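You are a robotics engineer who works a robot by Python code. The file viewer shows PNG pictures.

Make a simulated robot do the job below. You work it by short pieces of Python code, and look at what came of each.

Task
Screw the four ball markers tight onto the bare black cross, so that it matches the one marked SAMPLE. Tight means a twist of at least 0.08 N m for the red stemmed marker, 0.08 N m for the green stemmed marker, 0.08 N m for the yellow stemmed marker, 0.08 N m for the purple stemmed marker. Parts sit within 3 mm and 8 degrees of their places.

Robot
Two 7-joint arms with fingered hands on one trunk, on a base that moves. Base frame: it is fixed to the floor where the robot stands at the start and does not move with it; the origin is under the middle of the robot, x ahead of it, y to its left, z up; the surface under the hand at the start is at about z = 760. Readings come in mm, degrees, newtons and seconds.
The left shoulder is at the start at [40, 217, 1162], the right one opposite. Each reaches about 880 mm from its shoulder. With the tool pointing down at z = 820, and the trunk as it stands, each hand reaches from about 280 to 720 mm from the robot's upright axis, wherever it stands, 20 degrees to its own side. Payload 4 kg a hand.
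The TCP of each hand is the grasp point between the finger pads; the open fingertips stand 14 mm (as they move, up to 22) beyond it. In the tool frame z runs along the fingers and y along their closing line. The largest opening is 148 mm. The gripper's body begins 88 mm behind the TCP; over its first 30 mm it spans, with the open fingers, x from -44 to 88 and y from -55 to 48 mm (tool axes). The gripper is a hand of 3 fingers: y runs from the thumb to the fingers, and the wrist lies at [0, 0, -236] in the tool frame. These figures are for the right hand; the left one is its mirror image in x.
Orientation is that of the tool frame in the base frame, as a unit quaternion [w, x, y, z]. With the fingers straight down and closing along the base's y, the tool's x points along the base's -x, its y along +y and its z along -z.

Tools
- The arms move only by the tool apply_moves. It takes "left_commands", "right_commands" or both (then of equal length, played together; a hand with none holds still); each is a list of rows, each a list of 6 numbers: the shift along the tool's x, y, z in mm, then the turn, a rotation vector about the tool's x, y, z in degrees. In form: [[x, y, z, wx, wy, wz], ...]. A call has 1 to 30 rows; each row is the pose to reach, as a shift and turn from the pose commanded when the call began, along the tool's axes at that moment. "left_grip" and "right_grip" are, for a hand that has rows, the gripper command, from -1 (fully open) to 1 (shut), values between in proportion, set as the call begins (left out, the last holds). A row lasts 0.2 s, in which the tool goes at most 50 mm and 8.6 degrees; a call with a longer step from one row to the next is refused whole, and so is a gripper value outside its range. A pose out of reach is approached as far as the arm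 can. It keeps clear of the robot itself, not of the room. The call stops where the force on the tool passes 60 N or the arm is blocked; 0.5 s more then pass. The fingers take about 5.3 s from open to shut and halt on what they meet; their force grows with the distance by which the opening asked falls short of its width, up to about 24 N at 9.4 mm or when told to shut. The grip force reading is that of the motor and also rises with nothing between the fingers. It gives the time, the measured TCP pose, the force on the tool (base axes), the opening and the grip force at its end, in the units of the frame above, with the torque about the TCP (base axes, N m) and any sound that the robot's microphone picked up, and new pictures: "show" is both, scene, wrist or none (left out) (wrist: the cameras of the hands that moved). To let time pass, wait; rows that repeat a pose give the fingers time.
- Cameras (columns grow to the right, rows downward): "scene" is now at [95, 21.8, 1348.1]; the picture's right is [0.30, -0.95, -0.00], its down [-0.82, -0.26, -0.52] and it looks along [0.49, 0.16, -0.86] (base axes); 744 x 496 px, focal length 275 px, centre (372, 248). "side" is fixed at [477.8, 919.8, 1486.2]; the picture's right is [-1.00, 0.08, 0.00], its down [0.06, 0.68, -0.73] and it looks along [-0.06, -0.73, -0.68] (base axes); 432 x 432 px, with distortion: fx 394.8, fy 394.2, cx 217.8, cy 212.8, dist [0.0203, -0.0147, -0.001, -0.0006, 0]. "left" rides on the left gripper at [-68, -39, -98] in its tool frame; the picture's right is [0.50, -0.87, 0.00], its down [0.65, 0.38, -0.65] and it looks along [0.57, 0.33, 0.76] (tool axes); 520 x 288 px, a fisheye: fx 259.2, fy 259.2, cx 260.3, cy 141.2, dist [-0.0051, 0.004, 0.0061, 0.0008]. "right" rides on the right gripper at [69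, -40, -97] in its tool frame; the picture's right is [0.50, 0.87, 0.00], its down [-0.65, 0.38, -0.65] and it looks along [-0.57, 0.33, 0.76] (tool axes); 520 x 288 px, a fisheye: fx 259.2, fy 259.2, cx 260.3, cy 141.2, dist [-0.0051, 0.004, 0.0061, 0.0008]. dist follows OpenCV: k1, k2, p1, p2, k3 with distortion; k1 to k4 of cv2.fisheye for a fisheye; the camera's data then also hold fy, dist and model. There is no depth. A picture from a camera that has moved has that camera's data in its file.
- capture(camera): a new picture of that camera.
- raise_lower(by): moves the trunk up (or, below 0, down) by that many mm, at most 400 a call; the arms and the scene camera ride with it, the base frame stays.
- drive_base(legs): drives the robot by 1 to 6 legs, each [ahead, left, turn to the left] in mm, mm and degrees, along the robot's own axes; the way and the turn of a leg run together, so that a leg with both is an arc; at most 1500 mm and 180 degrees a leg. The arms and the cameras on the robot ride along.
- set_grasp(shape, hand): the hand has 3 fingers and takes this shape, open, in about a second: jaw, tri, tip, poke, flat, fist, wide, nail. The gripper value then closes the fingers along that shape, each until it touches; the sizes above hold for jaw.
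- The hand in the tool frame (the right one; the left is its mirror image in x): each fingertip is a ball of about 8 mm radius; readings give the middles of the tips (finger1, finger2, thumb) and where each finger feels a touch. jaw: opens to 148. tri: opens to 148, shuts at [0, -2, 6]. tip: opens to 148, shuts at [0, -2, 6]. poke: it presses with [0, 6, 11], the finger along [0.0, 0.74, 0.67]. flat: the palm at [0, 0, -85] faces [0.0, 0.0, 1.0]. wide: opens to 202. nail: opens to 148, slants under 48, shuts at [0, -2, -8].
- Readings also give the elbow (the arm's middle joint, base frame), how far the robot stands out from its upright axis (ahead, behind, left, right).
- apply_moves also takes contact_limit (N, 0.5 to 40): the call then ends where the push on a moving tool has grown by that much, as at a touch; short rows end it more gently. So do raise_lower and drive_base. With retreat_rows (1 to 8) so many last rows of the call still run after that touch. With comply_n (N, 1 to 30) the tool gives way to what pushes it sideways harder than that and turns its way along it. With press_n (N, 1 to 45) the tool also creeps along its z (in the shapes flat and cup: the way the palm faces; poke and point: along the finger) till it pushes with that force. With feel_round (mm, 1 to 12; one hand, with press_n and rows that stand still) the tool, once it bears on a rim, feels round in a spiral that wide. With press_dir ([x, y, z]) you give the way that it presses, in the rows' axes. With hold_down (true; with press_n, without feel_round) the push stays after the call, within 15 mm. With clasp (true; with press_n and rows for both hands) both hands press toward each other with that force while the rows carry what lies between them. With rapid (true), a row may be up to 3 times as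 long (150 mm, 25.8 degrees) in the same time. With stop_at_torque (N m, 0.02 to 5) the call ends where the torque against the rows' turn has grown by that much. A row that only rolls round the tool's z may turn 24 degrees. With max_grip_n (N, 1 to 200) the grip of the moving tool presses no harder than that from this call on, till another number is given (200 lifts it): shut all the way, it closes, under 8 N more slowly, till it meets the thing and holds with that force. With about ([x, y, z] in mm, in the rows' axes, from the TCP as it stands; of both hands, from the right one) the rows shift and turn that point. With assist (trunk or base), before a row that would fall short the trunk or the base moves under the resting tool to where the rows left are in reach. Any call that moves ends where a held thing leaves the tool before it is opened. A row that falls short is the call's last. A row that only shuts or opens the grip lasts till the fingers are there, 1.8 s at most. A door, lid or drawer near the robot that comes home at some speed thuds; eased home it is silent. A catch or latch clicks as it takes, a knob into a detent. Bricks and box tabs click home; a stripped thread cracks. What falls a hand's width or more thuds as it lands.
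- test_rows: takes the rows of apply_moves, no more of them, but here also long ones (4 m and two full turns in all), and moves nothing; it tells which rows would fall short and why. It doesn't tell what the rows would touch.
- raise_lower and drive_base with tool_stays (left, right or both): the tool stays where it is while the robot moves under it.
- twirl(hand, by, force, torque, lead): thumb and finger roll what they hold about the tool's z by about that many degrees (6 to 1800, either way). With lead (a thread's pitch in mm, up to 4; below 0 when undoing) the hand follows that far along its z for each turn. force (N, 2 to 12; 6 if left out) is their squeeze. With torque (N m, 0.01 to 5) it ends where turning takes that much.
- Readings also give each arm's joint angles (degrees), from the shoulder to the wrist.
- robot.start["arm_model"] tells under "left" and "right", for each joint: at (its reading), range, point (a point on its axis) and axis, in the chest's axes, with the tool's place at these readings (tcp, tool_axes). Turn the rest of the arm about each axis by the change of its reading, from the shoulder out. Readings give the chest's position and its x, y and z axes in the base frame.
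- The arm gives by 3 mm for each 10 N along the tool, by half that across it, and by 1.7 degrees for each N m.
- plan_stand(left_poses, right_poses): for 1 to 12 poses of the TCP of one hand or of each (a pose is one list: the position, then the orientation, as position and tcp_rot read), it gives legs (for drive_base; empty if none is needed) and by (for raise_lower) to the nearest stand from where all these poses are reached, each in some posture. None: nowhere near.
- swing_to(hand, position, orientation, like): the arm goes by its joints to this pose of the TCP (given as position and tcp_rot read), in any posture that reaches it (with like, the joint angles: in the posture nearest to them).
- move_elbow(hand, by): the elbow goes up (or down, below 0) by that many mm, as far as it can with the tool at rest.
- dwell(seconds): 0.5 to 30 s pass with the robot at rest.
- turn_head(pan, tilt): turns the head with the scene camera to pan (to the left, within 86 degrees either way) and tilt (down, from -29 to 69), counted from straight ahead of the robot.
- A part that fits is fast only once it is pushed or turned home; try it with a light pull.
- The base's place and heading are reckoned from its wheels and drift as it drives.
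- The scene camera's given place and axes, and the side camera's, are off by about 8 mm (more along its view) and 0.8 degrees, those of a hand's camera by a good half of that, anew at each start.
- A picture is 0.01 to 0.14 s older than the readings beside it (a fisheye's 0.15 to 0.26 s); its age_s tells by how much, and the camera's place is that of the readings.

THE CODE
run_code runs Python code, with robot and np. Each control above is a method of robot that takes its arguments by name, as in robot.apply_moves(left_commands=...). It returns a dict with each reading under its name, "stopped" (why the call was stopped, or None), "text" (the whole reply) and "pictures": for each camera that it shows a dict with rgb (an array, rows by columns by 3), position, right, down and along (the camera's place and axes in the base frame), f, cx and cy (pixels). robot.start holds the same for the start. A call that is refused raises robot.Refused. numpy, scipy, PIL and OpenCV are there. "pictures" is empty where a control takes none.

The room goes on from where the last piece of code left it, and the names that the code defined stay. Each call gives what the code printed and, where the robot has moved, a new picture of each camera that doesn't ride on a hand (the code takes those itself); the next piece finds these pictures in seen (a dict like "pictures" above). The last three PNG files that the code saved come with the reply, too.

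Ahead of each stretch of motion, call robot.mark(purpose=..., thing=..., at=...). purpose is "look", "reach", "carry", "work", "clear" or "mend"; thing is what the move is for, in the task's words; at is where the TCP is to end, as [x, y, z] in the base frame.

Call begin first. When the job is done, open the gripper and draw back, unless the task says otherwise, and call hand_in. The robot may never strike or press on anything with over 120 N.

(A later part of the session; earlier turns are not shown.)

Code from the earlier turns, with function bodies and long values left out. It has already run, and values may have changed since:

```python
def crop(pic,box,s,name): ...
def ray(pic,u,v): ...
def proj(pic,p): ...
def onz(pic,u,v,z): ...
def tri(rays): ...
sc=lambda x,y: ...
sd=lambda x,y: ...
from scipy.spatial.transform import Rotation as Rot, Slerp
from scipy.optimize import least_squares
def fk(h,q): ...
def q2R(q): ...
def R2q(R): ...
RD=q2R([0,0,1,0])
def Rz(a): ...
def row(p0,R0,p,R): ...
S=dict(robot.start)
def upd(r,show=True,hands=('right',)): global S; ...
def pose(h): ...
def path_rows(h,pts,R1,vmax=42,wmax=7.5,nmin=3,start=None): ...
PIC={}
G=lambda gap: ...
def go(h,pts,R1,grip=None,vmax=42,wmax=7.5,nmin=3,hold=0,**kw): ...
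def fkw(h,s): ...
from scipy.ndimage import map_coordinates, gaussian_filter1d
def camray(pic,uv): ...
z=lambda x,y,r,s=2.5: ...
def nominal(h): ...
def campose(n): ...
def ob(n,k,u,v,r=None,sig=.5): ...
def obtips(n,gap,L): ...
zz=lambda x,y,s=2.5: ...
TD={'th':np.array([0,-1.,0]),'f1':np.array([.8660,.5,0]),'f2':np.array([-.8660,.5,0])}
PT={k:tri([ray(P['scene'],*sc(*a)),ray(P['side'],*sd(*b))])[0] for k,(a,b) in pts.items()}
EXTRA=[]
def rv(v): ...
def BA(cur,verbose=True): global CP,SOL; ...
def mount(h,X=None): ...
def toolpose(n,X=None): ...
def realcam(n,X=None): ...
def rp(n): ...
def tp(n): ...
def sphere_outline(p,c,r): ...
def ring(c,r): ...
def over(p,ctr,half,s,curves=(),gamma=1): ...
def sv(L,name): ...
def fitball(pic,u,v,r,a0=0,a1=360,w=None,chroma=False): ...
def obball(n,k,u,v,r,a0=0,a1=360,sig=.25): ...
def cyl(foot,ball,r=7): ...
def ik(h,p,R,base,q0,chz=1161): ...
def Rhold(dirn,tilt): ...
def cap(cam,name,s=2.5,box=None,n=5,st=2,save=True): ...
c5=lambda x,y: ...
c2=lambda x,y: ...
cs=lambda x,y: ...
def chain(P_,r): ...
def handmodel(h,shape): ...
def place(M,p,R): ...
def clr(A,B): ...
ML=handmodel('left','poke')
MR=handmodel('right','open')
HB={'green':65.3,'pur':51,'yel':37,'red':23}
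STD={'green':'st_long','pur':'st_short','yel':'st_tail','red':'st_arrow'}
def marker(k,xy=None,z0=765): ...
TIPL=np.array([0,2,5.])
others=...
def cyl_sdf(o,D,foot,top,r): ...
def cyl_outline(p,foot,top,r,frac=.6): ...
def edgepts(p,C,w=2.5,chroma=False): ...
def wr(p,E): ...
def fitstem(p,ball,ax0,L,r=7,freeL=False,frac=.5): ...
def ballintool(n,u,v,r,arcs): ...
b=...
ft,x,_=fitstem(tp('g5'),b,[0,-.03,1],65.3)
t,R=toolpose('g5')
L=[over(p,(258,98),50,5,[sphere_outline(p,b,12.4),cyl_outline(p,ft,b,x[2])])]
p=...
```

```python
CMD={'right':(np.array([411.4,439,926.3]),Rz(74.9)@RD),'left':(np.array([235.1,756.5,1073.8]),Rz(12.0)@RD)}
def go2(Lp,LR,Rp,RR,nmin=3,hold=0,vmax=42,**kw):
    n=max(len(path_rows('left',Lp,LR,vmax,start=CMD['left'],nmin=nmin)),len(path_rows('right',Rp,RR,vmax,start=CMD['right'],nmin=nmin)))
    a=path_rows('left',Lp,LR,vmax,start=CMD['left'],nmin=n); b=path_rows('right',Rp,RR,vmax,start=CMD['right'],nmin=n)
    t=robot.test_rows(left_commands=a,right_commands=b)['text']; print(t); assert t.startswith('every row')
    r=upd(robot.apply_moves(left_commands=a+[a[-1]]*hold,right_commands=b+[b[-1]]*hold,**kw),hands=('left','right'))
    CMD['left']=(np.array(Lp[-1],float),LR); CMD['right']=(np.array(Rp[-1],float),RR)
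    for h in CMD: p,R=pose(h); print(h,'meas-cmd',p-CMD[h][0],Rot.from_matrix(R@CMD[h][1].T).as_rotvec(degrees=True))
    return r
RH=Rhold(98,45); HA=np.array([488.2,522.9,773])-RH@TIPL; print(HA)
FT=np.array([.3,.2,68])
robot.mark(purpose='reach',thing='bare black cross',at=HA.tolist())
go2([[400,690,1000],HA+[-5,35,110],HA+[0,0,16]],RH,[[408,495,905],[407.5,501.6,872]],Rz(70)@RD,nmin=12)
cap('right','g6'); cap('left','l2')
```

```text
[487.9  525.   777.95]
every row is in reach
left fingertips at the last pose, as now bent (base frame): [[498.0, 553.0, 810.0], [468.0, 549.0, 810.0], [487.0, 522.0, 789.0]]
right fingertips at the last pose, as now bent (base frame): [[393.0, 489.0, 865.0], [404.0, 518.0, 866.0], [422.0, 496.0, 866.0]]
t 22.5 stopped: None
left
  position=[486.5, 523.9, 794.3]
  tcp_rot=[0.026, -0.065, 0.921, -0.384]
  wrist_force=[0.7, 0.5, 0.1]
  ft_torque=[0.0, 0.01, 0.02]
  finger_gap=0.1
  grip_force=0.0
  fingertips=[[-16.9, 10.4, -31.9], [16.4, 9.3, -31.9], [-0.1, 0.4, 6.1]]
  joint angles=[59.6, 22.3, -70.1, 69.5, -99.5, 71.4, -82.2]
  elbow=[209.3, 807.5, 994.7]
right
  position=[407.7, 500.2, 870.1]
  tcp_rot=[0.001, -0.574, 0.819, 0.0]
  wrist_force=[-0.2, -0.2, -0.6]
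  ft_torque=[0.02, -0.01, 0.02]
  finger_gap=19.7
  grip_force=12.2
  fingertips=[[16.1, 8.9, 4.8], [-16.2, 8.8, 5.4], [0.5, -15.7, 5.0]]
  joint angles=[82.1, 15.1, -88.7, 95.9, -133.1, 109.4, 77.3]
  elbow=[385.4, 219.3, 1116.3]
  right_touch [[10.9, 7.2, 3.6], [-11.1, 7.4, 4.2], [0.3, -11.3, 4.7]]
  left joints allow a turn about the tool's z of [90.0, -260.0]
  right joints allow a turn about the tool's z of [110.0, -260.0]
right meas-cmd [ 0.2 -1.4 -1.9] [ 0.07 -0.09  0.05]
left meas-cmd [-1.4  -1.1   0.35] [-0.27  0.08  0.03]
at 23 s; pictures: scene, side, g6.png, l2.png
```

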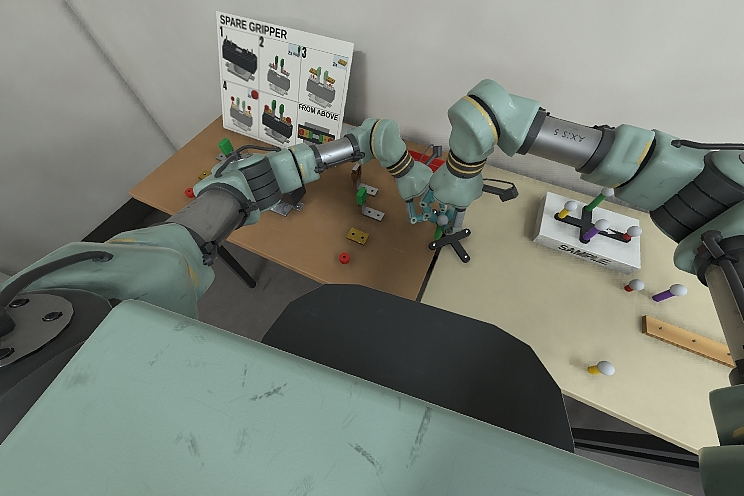

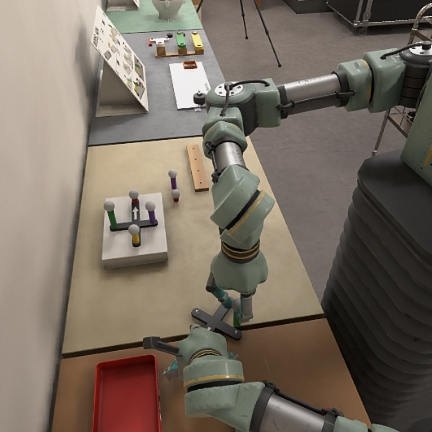

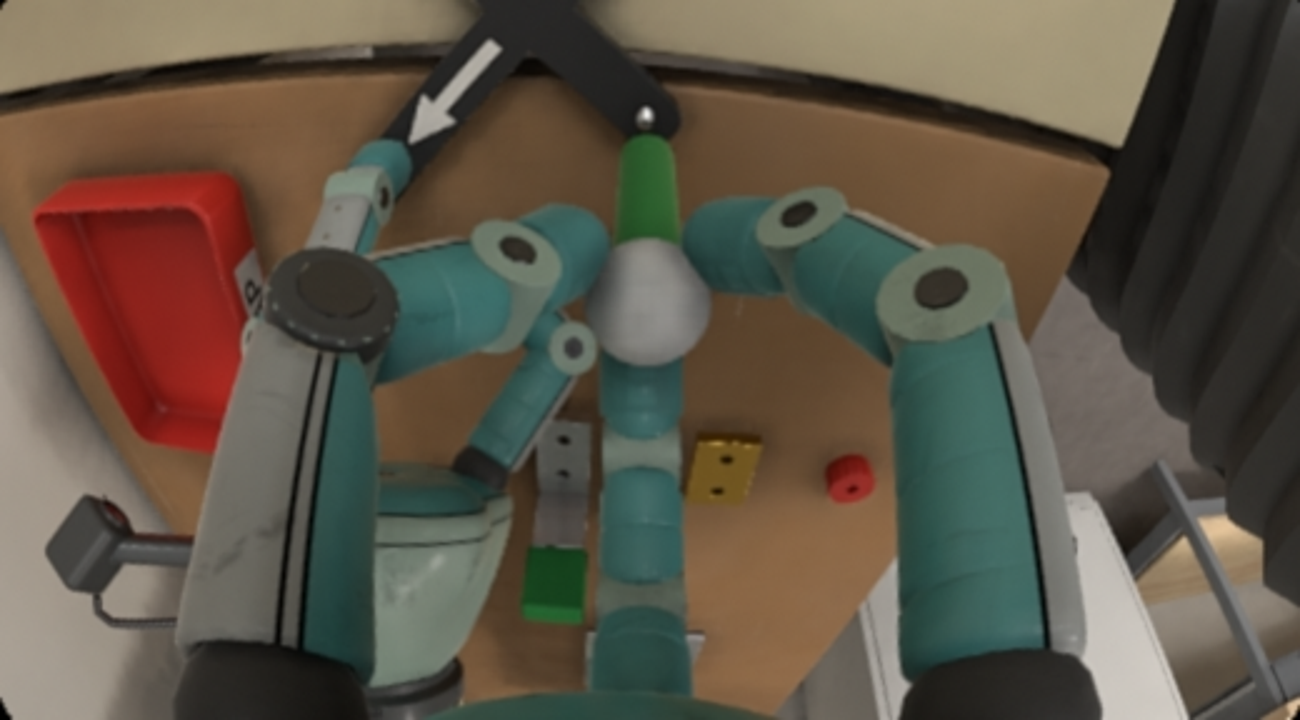

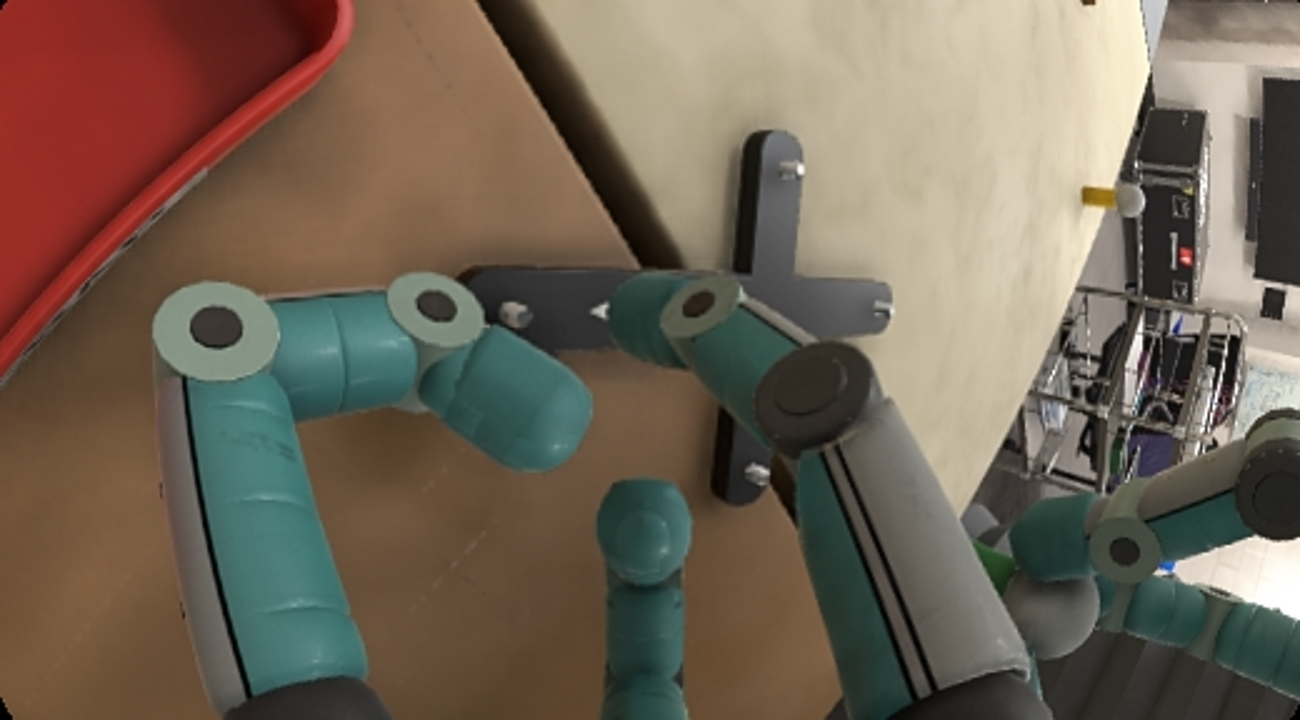

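```python
crop(PIC['l2'],(180,45,370,210),7,'a.png'); crop(PIC['g6'],(130,0,290,100),8,'b.png')
```

```text
at 23 s; pictures: a.png, b.png
```

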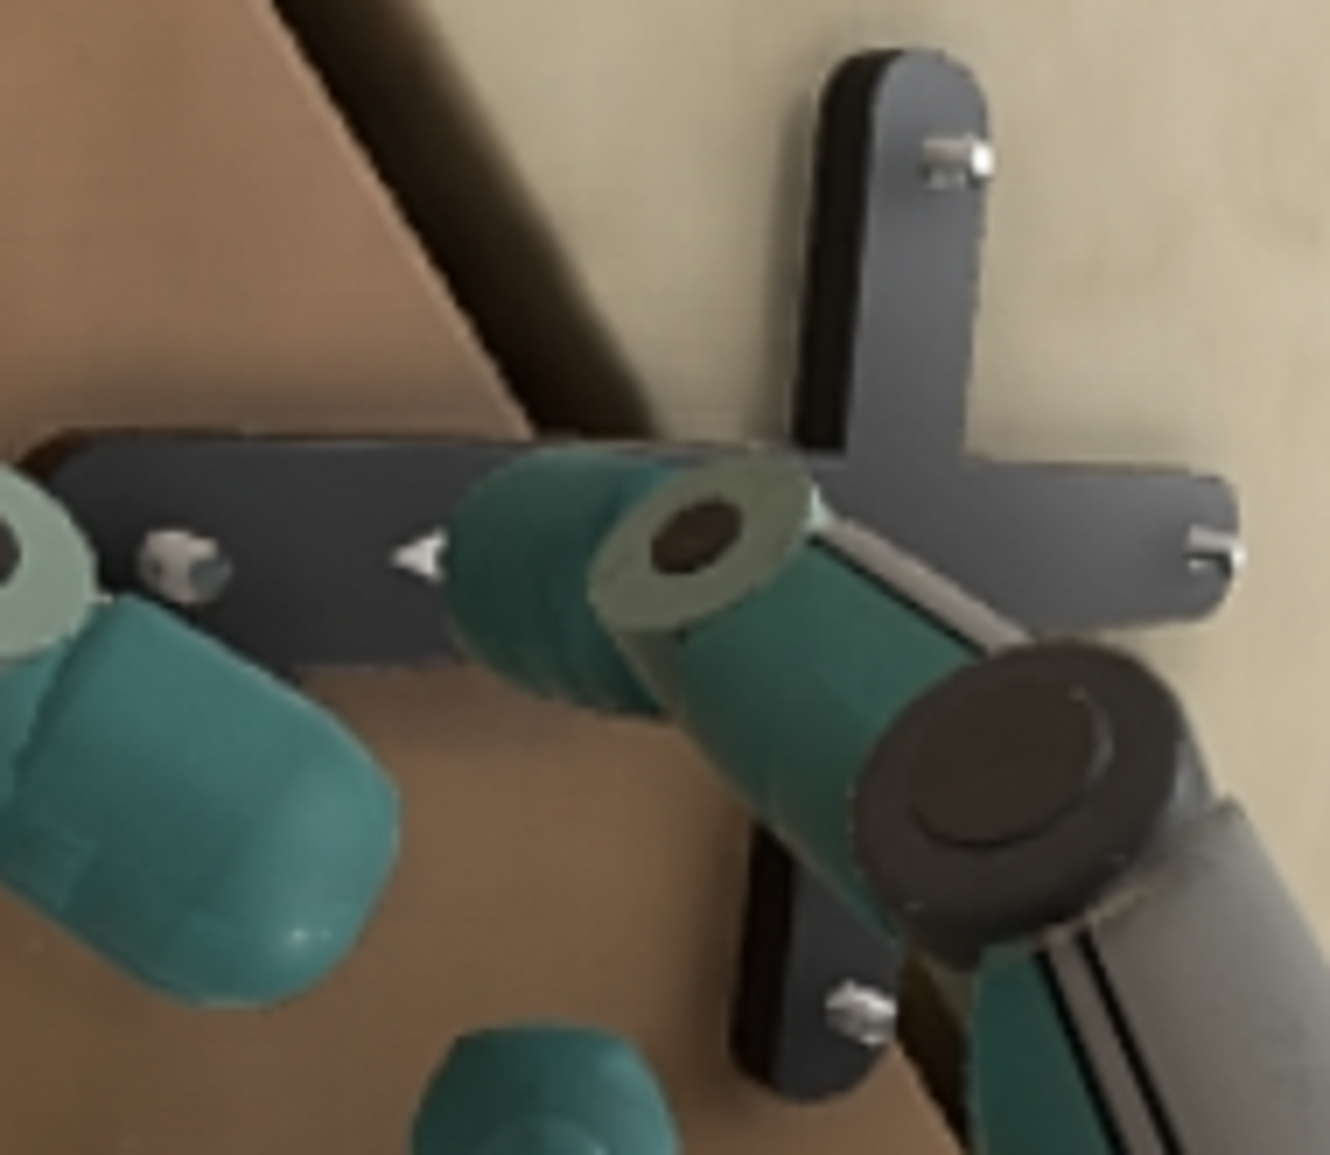

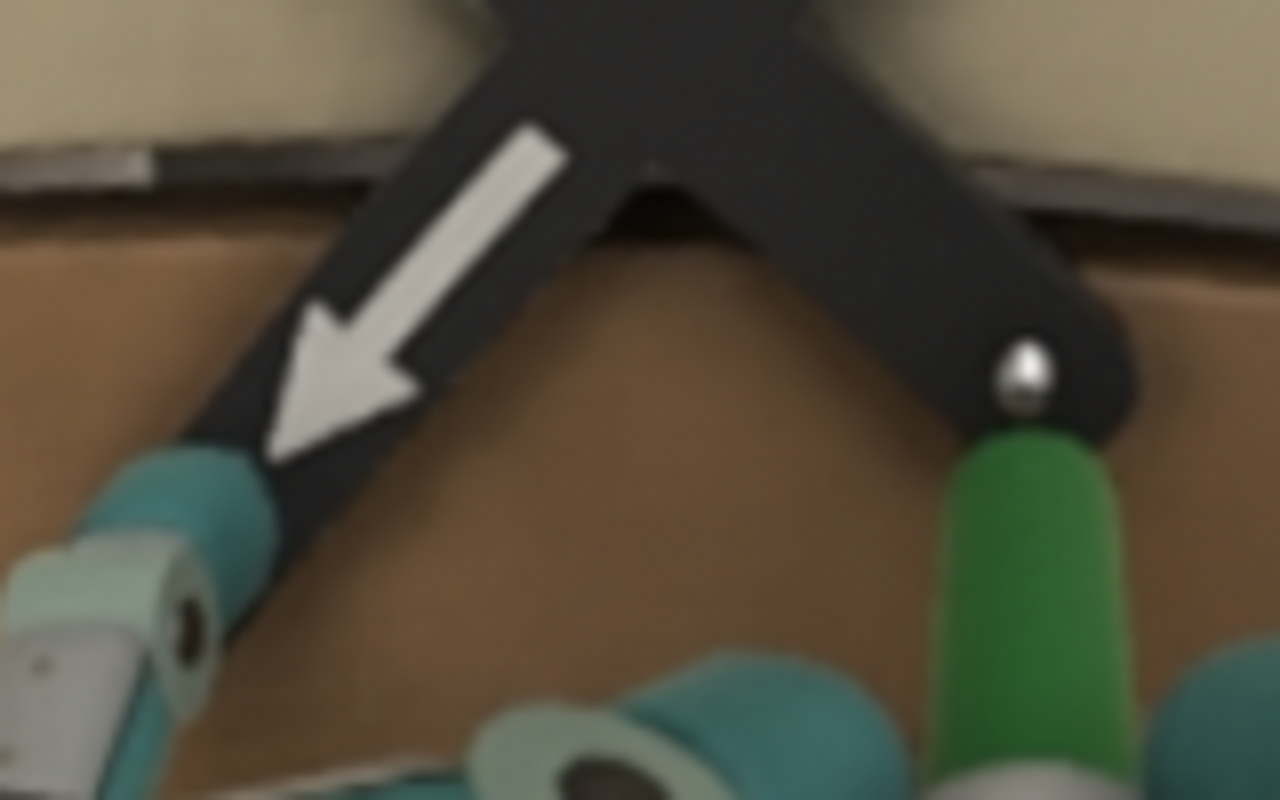

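```python
cl=lambda x,y:(180+x/7-.5,45+y/7-.5); c6=lambda x,y:(130+x/8-.5,y/8-.5)
for k,uv in dict(st_arrow=(185,567),st_short=(957,162),st_tail=(1216,553),st_long=(862,1013),atip=(387,557)).items(): ob('l2',k,*cl(*uv),sig=.4)
ob('l2','yel',*zz(1129,200),sig=.6)
for k,uv in dict(st_long=(1025,378),atip=(268,469),atail=(549,138)).items(): ob('g6',k,*c6(*uv),sig=.4)
obtips('s_left',147.6,[(*z(810,123,33,2),150,310),(*z(222,123,33,2),-130,30),(*z(516,437,24,2),180,360)])
PT['ltip']=np.array([487,522,789.]); PT['gball6']=np.array([406,501,868.])
f=fitball(PIC['l2'],*cl(570,578),18,110,260); print(f); ob('l2','ltip',*f[:2],sig=.6)
f=fitball(PIC['g6'],*c6(196,528),10.3,-120,40); print(f); ob('g6','ltip',*f[:2],sig=.8)
f=fitball(PIC['l2'],*z(1052,611,47),-30,110); print(f); ob('l2','gball6',*f[:2],sig=.8)
ob('g6','gball6',258.9,120.2,25.5,sig=.3)
EXTRA[:]=[lambda X:np.array([X['x',k][2]-X['x','st_long'][2] for k in ('st_arrow','st_tail','st_short')]+[X['x',k][2]+2.6-X['x','st_long'][2] for k in ('atip','atail')])/.4]
BA(2)
t,R=toolpose('l2'); print('ltip in tool',R.T@(PT['ltip']-t),t)
t,R=toolpose('g6'); print('ball in tool',R.T@(PT['gball6']-t),'stud in tool',R.T@(PT['st_long']-t),t)
for d in (98,105,112):
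    R=Rhold(d,45); t=np.array([488.2,522.9,773])-R@TIPL; A=place(ML,t,R)
    print(d,(proj(tp('l2'),[R.T@(PT['st_long']+[0,0,dz]-t) for dz in (0,5)])*2.5).round().tolist(),[clr(A,place(MR,[*PT['st_long'][:2],765+70],Rz(ps)@RD)) for ps in range(10,101,15)],clr(A,others))
```

```text
s_left th [405.96  63.41  18.38   0.12]
s_left f1 [109.21  62.98  17.21   0.19]
s_left f2 [257.78 217.73  11.98   0.1 ]
[260.83 125.74  18.02   0.21]
[153.11  66.44  10.89   0.13]
[419.18 242.26  19.63   0.06]
('m', 'left') [ 1.89 -0.5  -3.32  0.43 -0.05 -0.23] +- [0.54 0.52 0.75 0.17 0.17 0.12]
('m', 'right') [1.87 5.8  1.55 0.04 0.17 0.11] +- [0.28 0.34 0.69 0.1  0.1  0.08]
('m', 'scene') [-1.15  1.52  6.31 -0.63  0.12 -0.23] +- [1.88 3.21 1.98 0.27 0.16 0.14]
('m', 'side') [ 1.11 -3.38  5.66 -0.18 -0.11  0.13] +- [3.79 3.69 3.23 0.23 0.24 0.26]
('st', 0) [-2.27 -2.2  -0.18] +- [1.45 2.04 0.18]
('st', 1) [-3.9  -1.63 -0.09] +- [1.42 2.14 0.19]
('st', 2) [0. 0. 0.] +- [0. 0. 0.]
('x', 'Sgreen') [671.39 203.41 870.05] +- [1.28 1.32 1.02]
('x', 'Spur') [578.76 195.87 854.96] +- [1.44 1.31 1.45]
('x', 'Sred') [626.83 115.16 827.77] +- [1.4  1.38 1.18]
('x', 'Syel') [615.46 259.46 842.13] +- [1.4  1.28 1.5 ]
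('x', 'atail') [458.03 480.65 768.02] +- [0.5  0.54 0.8 ]
('x', 'atip') [487.05 520.08 768.37] +- [0.48 0.49 0.74]
('x', 'gball6') [405.96 500.81 868.44] +- [0.44 0.58 0.78]
('x', 'green') [ 680.67 -199.95  825.91] +- [1.95 1.73 1.05]
('x', 'h1') [450.19  14.54 774.67] +- [1.42 1.43 1.2 ]
('x', 'h4') [ 464.7  -164.79  774.35] +- [2.   1.83 1.83]
('x', 'ltip') [488.02 517.55 791.04] +- [0.59 0.6  0.91]
('x', 'pur') [528.18  15.89 812.51] +- [1.37 1.43 0.91]
('x', 'red') [522.47  72.06 785.21] +- [1.26 1.31 1.1 ]
('x', 'st_arrow') [498.9  536.07 770.84] +- [0.5  0.51 0.78]
('x', 'st_long') [407.43 498.82 770.75] +- [0.5  0.49 0.71]
('x', 'st_short') [481.99 442.88 770.8 ] +- [0.51 0.59 0.73]
('x', 'st_tail') [412.89 419.62 770.81] +- [0.53 0.58 0.74]
('x', 'yel') [300.57 118.81 798.79] +- [1.14 1.27 1.23]
('o', 147.6) [ 0.38 -0.46] +- [0.43 0.42]
('o', 36.1) [1.32 0.07] +- [0.24 0.42]
('o', 47.1) [1.22 0.  ] +- [0.25 0.42]
r [12.47  8.95 -0.05] +- [0.12 0.11 0.14]
cost 29.46762780085323 330
ltip in tool [ 0.13 -2.2   7.12] [487.21 524.11 794.49]
ball in tool [-0.36  2.08  2.44] stud in tool [  1.07  -0.04 100.14] [407.8  499.75 870.88]
98 [[801.0, 490.0], [814.0, 495.0]] [18, 20, 29, 37, 40, 33, 28] 17
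105 [[782.0, 519.0], [795.0, 525.0]] [14, 15, 22, 28, 36, 33, 27] 24
112 [[762.0, 546.0], [774.0, 553.0]] [9, 9, 14, 19, 29, 32, 25] 33
at 23 s; pictures: none, as the robot has not moved
```

```python
TIPL=np.array([0,0,6.])
tipc=CMD['left'][0]+CMD['left'][1]@TIPL; RH=Rhold(105,45)
tg=tipc+[-.6,.6,0]-RH@TIPL
robot.mark(purpose='work',thing='bare black cross',at=(tg-[0,0,15]).tolist())
p0,R0=CMD['left']
rows=[row(p0,R0,tg-[0,0,dz],Rhold(d,45)) for dz,d in ((4,101),(8,104),(11,105),(13,105),(14.5,105),(16,105),(17,105))]
r=upd(robot.apply_moves(left_commands=rows,contact_limit=3),hands=('left',))
cap('left','l3')
```

```text
t 24.2 stopped: None
left
  position=[485.5, 525.4, 779.5]
  tcp_rot=[0.048, -0.12, 0.915, -0.382]
  wrist_force=[0.3, 0.2, 1.4]
  ft_torque=[-0.02, -0.01, 0.0]
  finger_gap=0.1
  grip_force=0.1
  fingertips=[[-16.9, 10.4, -31.9], [16.4, 9.3, -31.9], [-0.1, 0.4, 6.1]]
  joint angles=[56.3, 24.0, -69.2, 74.1, -103.3, 64.8, -71.6]
  elbow=[195.5, 815.7, 977.6]
  left_touch [None, None, [-0.9, 2.1, 14.8]]
  right_touch [[10.5, 6.9, 4.2], [-11.0, 6.8, 4.4], [0.3, -10.3, 4.3]]
  left joints allow a turn about the tool's z of [100.0, -270.0]
at 24 s; pictures: scene, side, l3.png
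```

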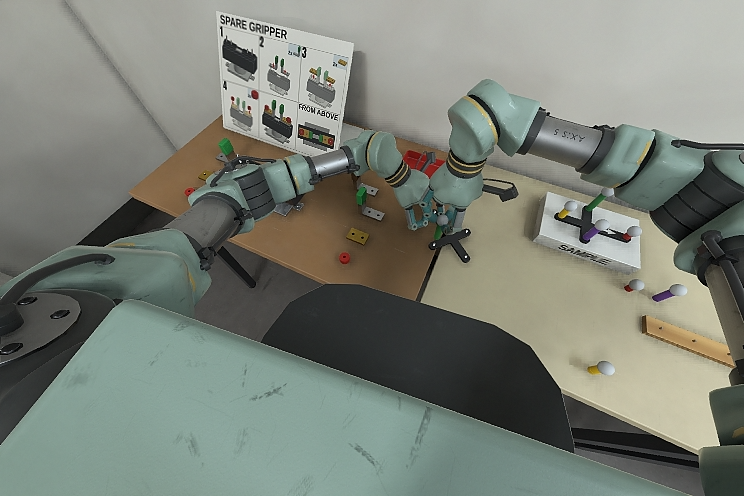

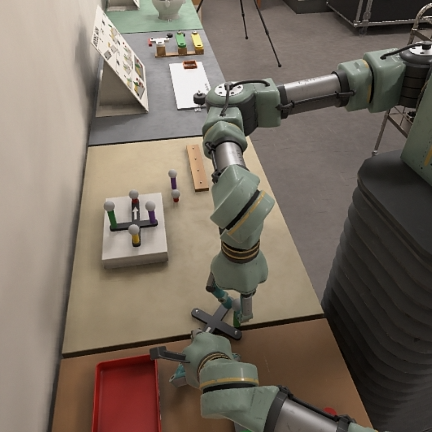

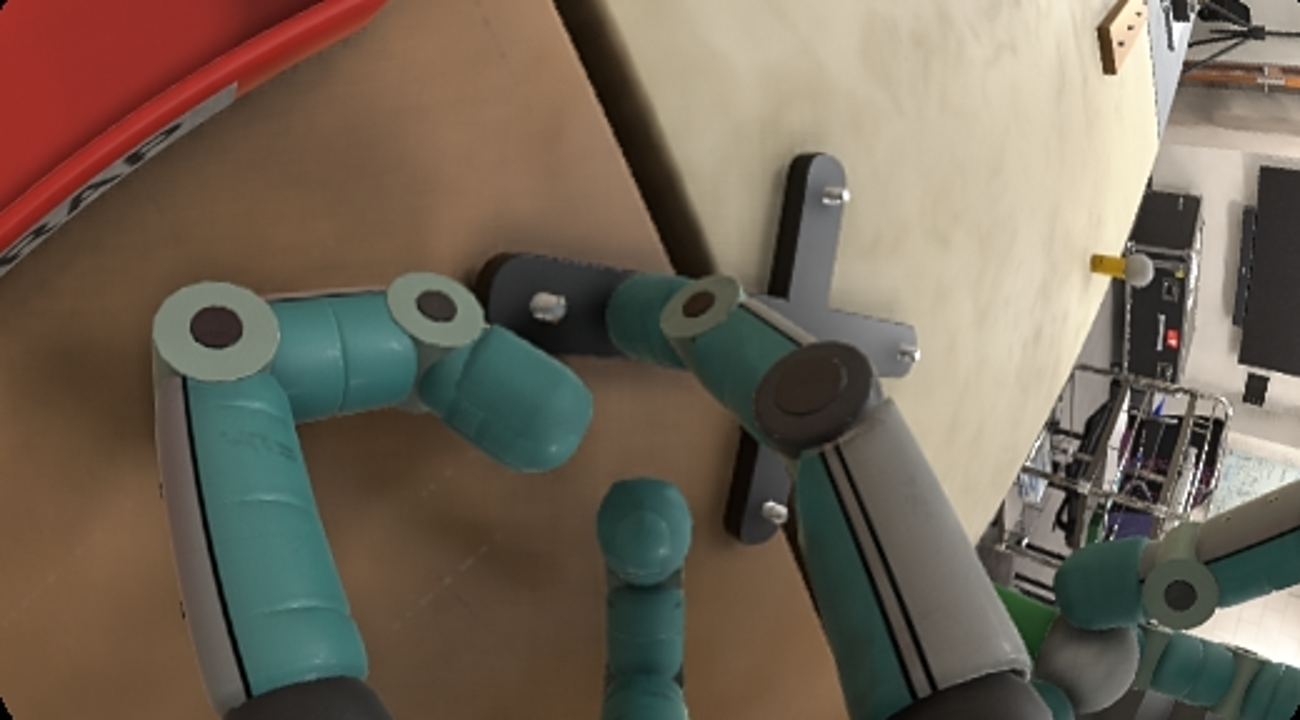

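```python
CMD['left']=(tg-[0,0,17],RH)
r=upd(robot.apply_moves(left_commands=[[0]*6]*4,press_n=10,press_dir=(RH.T@[0,0,-1.]).tolist(),hold_down=True),hands=('left','right'))
print(r['text'][-400:])
cap('left','l4'); cap('right','g7',8,(130,0,290,100))
```

```text
t 25.5 stopped: None
left
  position=[485.2, 524.6, 776.6]
  tcp_rot=[0.05, -0.119, 0.914, -0.384]
  wrist_force=[-0.5, 0.8, 10.3]
  ft_torque=[-0.09, 0.02, 0.01]
  finger_gap=0.1
  grip_force=0.0
  fingertips=[[-16.9, 10.4, -31.9], [16.4, 9.3, -31.9], [0.0, -1.3, 8.0]]
  joint angles=[56.0, 24.0, -68.9, 73.7, -102.8, 64.6, -72.5]
  elbow=[193.2, 815.7, 978.6]
right
  position=[407.2, 500.4, 870.3]
  tcp_rot=[0.001, -0.574, 0.819, 0.0]
  wrist_force=[-0.1, -0.1, -0.7]
  ft_torque=[-0.02, -0.01, -0.03]
  finger_gap=19.7
  grip_force=11.9
  fingertips=[[15.3, 8.9, 4.7], [-16.2, 8.8, 5.4], [0.5, -15.7, 5.0]]
  joint angles=[82.1, 15.1, -88.7, 95.7, -133.0, 109.3, 77.1]
  elbow=[385.6, 221.4, 1111.3]
  left_mean force [-1.31, 1.18, 7.58]
  left_still pressing with 10
  left_touch [None, None, [-0.7, 0.0, 15.1]]
  right_mean force [-0.01, -0.2, -0.15]
  right_touch [[10.5, 6.3, 4.1], [-10.9, 6.9, 4.2], [0.0, -11.1, 4.0]]
  left joints allow a turn about the tool's z of [100.0, -270.0]
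109.3, 77.1]
right_elbow: [385.6, 221.4, 1111.3]
left joints allow a turn about the tool's z of: [100.0, -270.0]
trunk travel left (down, up): [-333.0, 173.0]
robot x, y, heading: [-57.0, 413.6, 11.9]
stands out: [650.0, 276.0, 419.0, 338.0]
chest position: [-57.6, 416.3, 1161.1]
chest axes: [[0.9782, 0.2074, -0.0038], [-0.2074, 0.9783, -0.0008], [0.0035, 0.0015, 1.0]]
head pan, tilt: [17.6, 58.6]
at 26 s; pictures: scene, side, l4.png, g7.png
```

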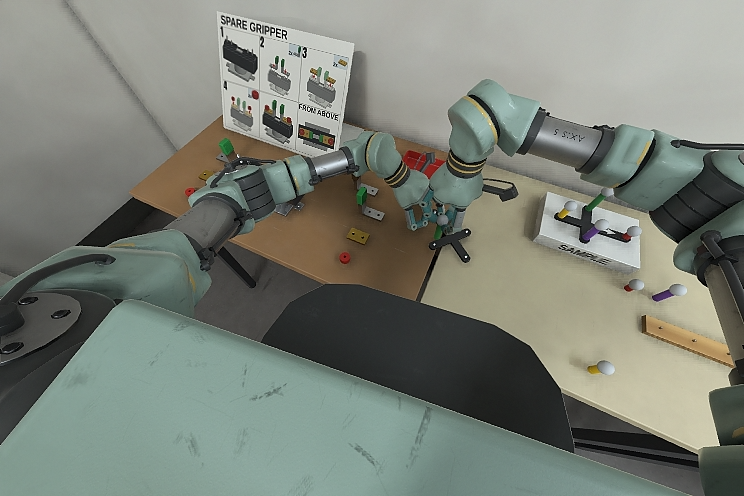

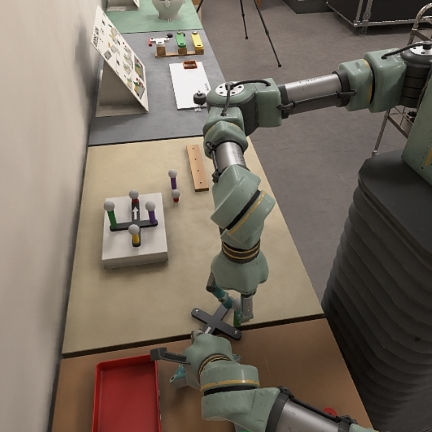

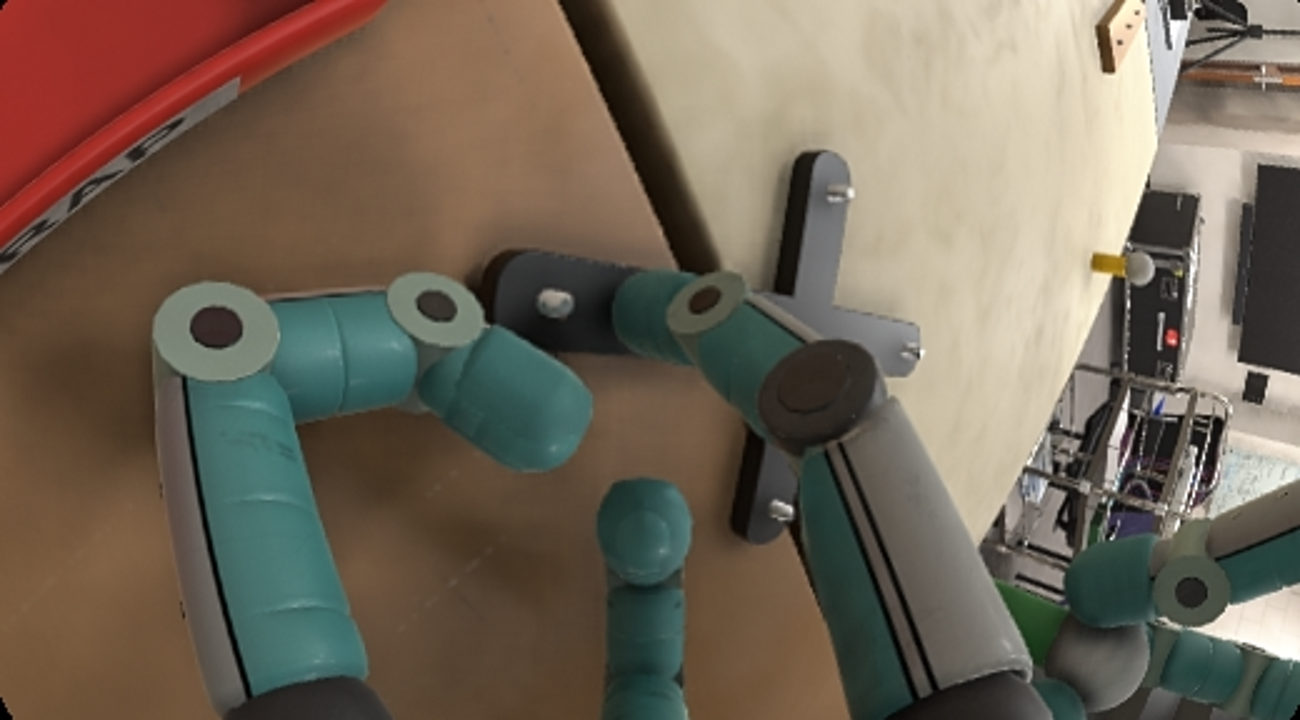

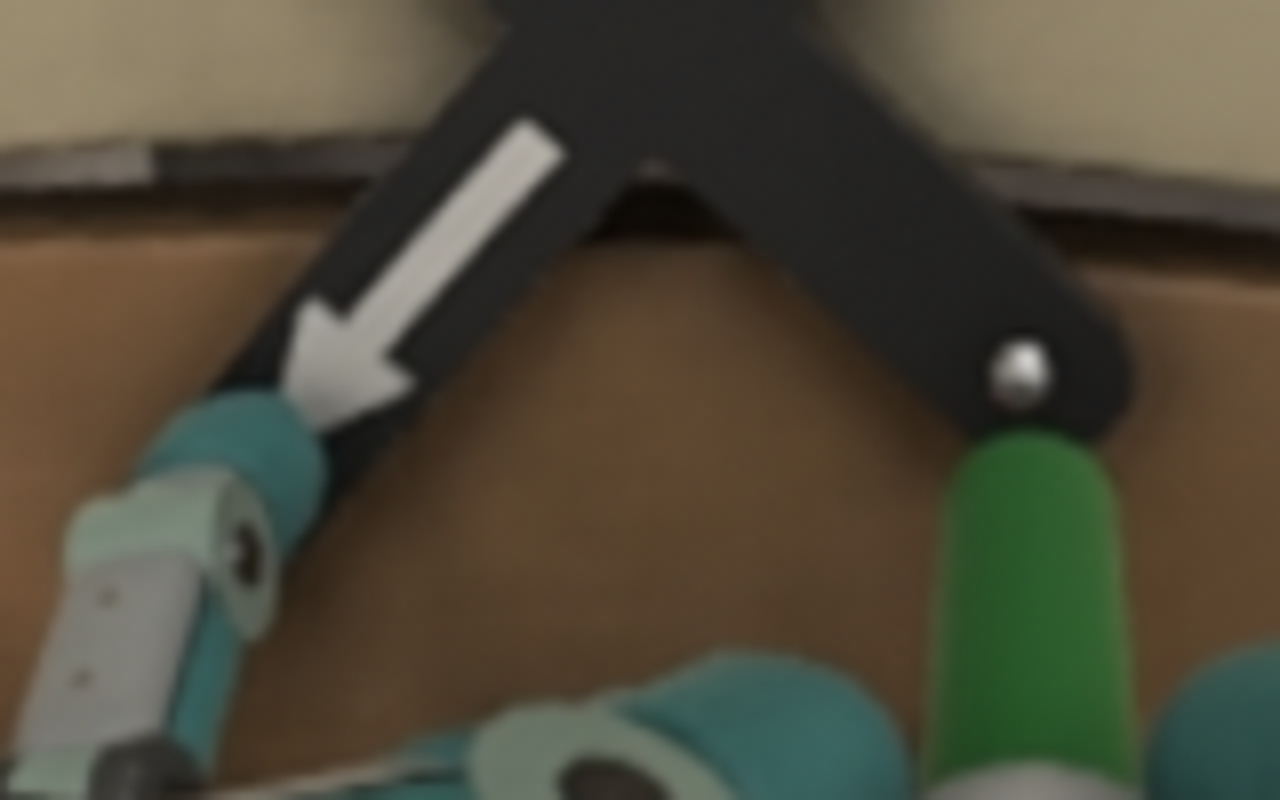

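```python
ob('g7','st_long',*c6(1022,376),sig=.3); ob('g7','atail',*c6(546,134),sig=.4)
for k,uv in dict(st_arrow=(555,303.5),st_short=(840,193),st_tail=(913,351),st_long=(783,511)).items(): ob('l4',k,*zz(*uv),sig=.6)
BA(2,False)
t,R=toolpose('g7'); print(PT['st_long'],t,R.T@(PT['st_long']-t))
FT=np.array([.35,.2,67.8])
d=PT['st_long']+[0,0,2.8+1.2]-(t+R@FT); print(d)
robot.mark(purpose='carry',thing='green stemmed marker',at=(t+d).tolist())
go('right',[CMD['right'][0]+d*[1,1,.5],CMD['right'][0]+d],CMD['right'][1],vmax=10,nmin=4)
p=cap('left','l5',save=False); cap('right','g8',save=False)
t,R=toolpose('g8'); print(t,t+R@FT)
pl=rp('l4'); pl['rgb']=p['rgb']; pr=rp('g8'); s_=PT['st_long']
sv([over(pl,proj(pl,s_),25,12),over(pl,proj(pl,s_),25,12,[ring(s_+[0,0,4],7),ring(s_-[0,0,2.7],2.5)]),over(pr,proj(pr,s_),25,12,[ring(s_+[0,0,4],7),ring(s_-[0,0,2.7],11)])],'a.png')
```

```text
cost 33.46281860693016 348
[407.56 498.71 770.57] [407.37 500.24 870.33] [ 1.44 -0.63 99.76]
[  0.44  -1.3  -27.96]
t 26.9 stopped: None
right
  position=[407.3, 497.9, 844.1]
  tcp_rot=[0.001, -0.574, 0.819, -0.001]
  wrist_force=[-0.3, -0.4, 0.1]
  ft_torque=[0.01, -0.01, -0.01]
  finger_gap=19.9
  grip_force=11.8
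  fingertips=[[15.0, 9.2, 4.8], [-16.2, 8.8, 5.4], [0.7, -16.2, 5.3]]
  joint angles=[79.3, 15.1, -89.8, 94.6, -134.7, 106.9, 77.5]
  elbow=[384.8, 218.5, 1096.9]
  left_still pressing with 10
  left_touch [None, None, [0.2, 0.9, 15.4]]
  right_touch [[10.2, 7.3, 3.8], [-11.9, 7.2, 3.7], [-0.7, -10.7, 4.2]]
  right joints allow a turn about the tool's z of [110.0, -260.0]
  meas-cmd [-0.64 -2.4   0.06] [-0.03 -0.16  0.05]
[407.87 498.79 843.8 ] [407.65 498.54 776.  ]
box (287, 179) s 12
box (287, 179) s 12
box (232, 36) s 12
at 27 s; pictures: scene, side, a.png
```

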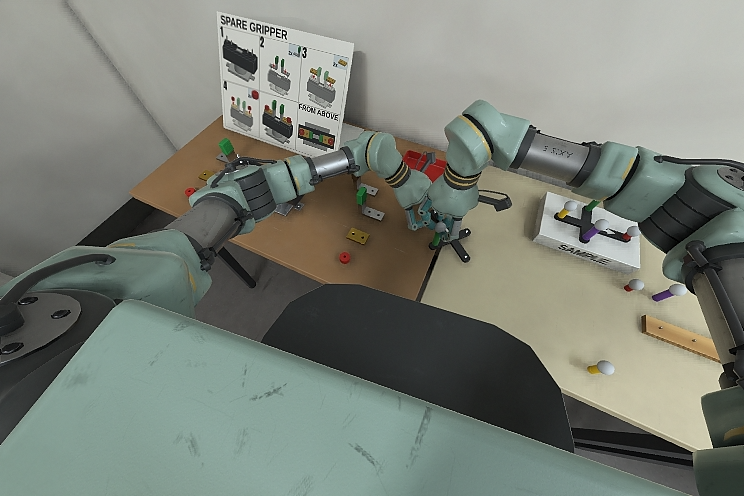

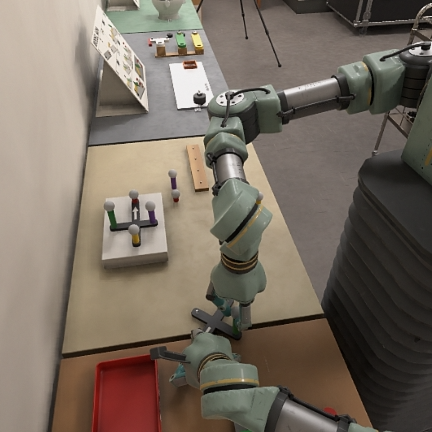

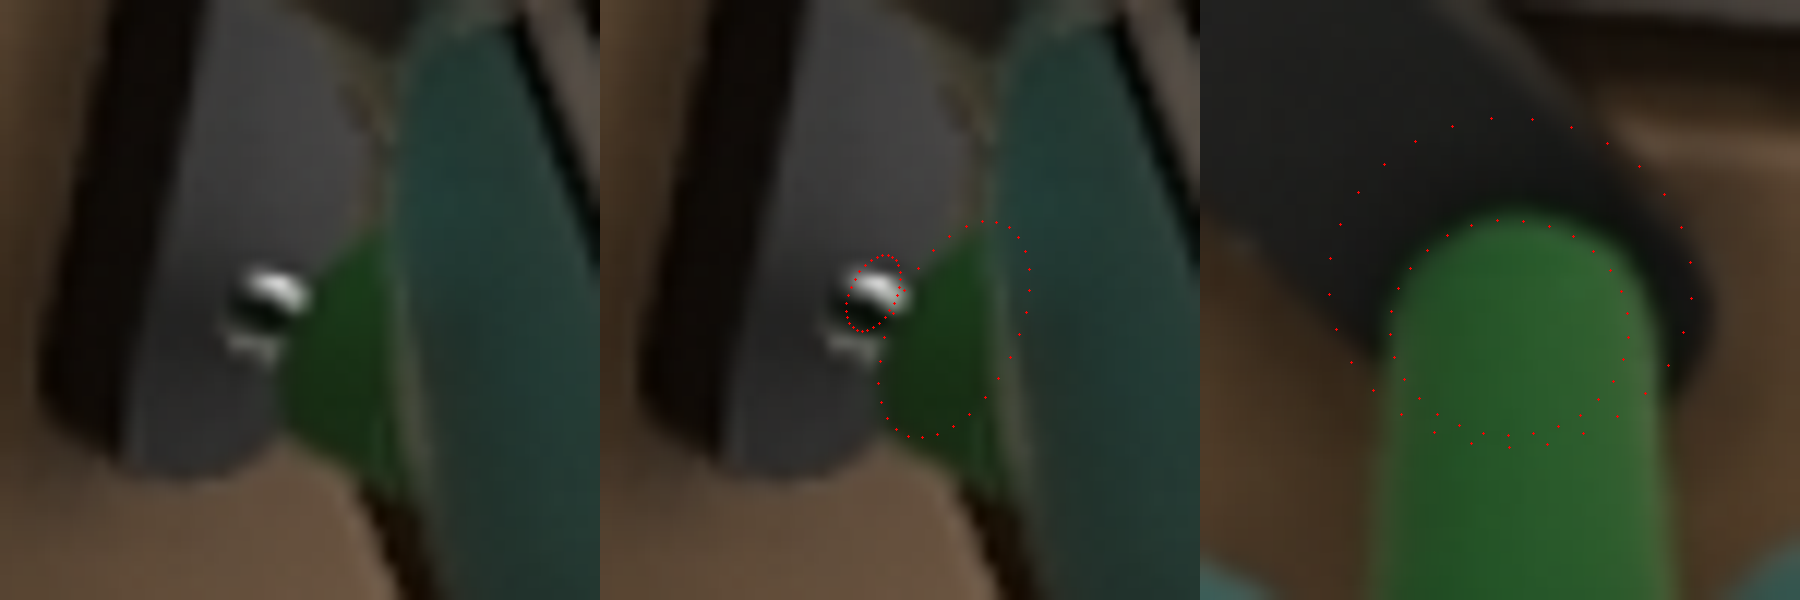

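```python
robot.mark(purpose='work',thing='green stemmed marker',at=[407.6,498.7,836])
r=upd(robot.apply_moves(right_commands=[[0,0,dz,0,0,0] for dz in (1.2,2.2,3,3.6,4.2,4.8,5.4,6,6.6,7.2,7.8)],contact_limit=2))
def view(k,nm,s_=None,half=25,s=12,g=.7):
    s_=PT[STD[k]] if s_ is None else s_
    cap('left','l'+nm,save=False); cap('right','r'+nm,save=False); pl=rp('l'+nm); pr=rp('r'+nm)
    print('tool',toolpose('r'+nm)[0],'fk',fkw('right',S)[0]-S['chest position'])
    sv([over(pl,proj(pl,s_+[0,0,3]),half,s,gamma=g),over(pr,(258,100),75,4,gamma=g)],nm+'.png')
view('green','g9')
```

```text
t 28.5 stopped: stopped in row 6 (right hand): the force on the tool changed by as much as was asked; the commanded pose now lies on the row's line, as far along as the tool got
right
  position=[408.4, 498.5, 839.6]
  tcp_rot=[0.001, -0.574, 0.819, 0.0]
  wrist_force=[1.1, 0.5, -1.7]
  ft_torque=[0.02, 0.01, -0.01]
  finger_gap=19.8
  grip_force=12.3
  fingertips=[[15.0, 9.2, 4.8], [-16.2, 8.8, 5.4], [0.7, -16.2, 5.3]]
  joint angles=[78.9, 15.1, -89.9, 94.5, -134.9, 106.5, 77.6]
  elbow=[380.6, 218.0, 1091.5]
  left_still pressing with 10
  left_touch [None, None, [0.2, 1.2, 15.0]]
  right_touch [[11.2, 7.5, 3.4], [-11.4, 6.1, 3.3], [0.4, -11.1, 4.3]]
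  right joints allow a turn about the tool's z of [110.0, -260.0]
  stopped in row 6 (right hand) the force on the tool changed by as much as was asked; the commanded pose now lies on the row's line, as far along as the tool got
tool [408.2  498.45 839.76] fk [ 462.39   83.38 -319.52]
box (288, 181) s 12
box (183, 25) s 4
at 29 s; pictures: scene, side, g9.png
```

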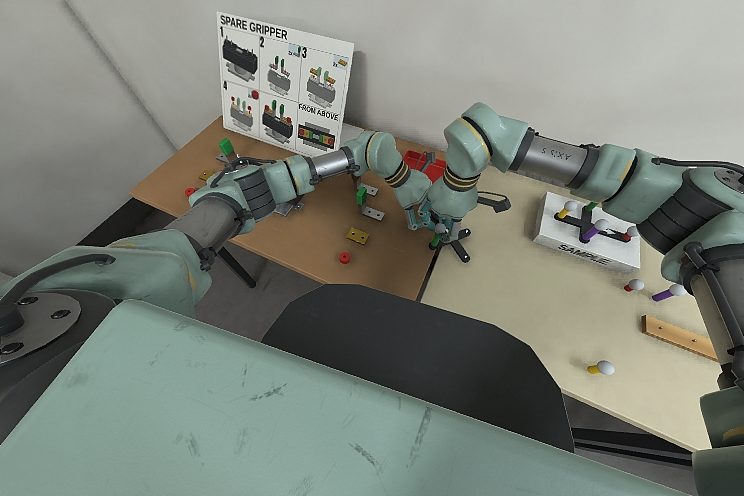

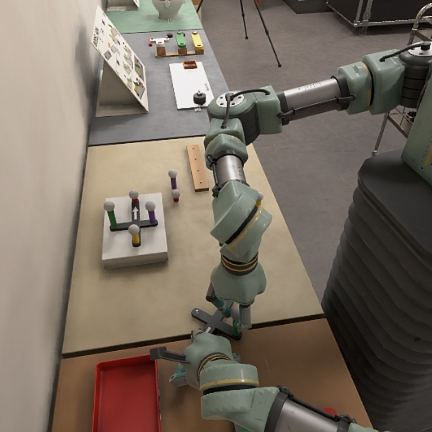

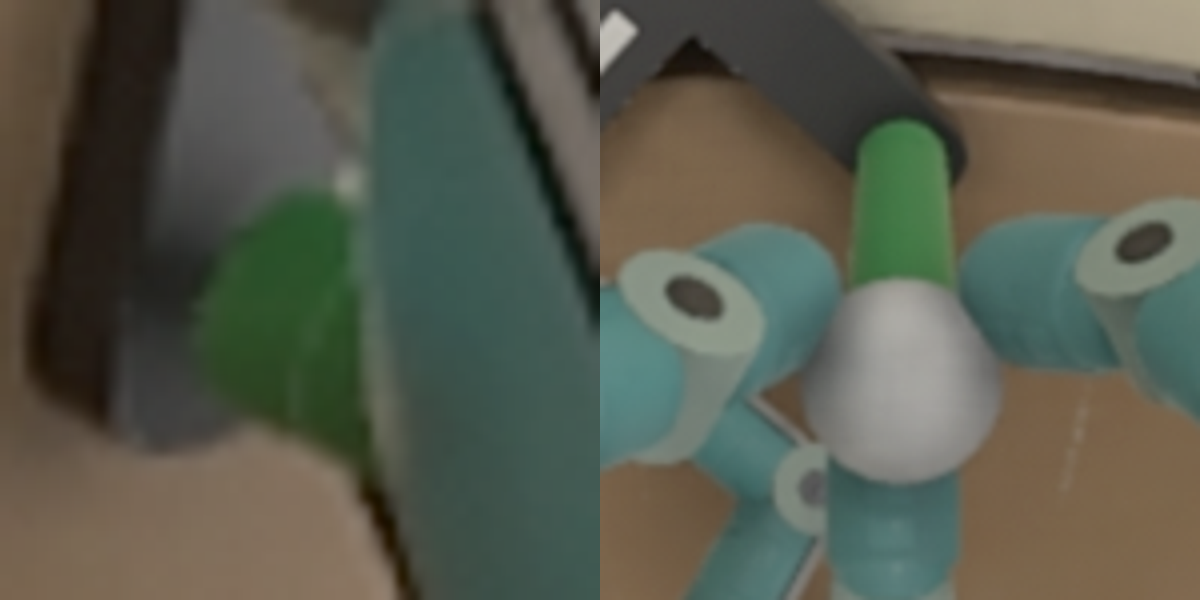

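```python
r=upd(robot.apply_moves(right_commands=[[0]*6]*3,press_n=3))
view('green','g10')
```

```text
t 29.5 stopped: None
right
  position=[407.1, 498.7, 838.3]
  tcp_rot=[0.002, -0.575, 0.818, 0.001]
  wrist_force=[1.7, -1.9, 5.9]
  ft_torque=[-0.02, -0.04, -0.02]
  finger_gap=19.8
  grip_force=11.7
  fingertips=[[15.0, 9.2, 4.8], [-14.5, 9.1, 4.9], [0.7, -16.2, 5.3]]
  joint angles=[78.8, 15.0, -90.0, 94.3, -135.0, 106.4, 77.6]
  elbow=[381.5, 220.5, 1093.7]
  left_mean force [-0.88, -0.75, 10.02]
  left_still pressing with 10
  left_touch [None, None, [0.0, 1.3, 15.8]]
  right_mean force [1.13, -0.63, 2.78]
  right_touch [[10.8, 6.9, 3.9], [-11.2, 6.6, 4.6], [-0.3, -11.0, 3.9]]
  right joints allow a turn about the tool's z of [110.0, -260.0]
tool [407.01 498.2  838.2 ] fk [ 462.98   83.79 -320.59]
box (288, 182) s 12
box (183, 25) s 4
at 30 s; pictures: scene, side, g10.png
```

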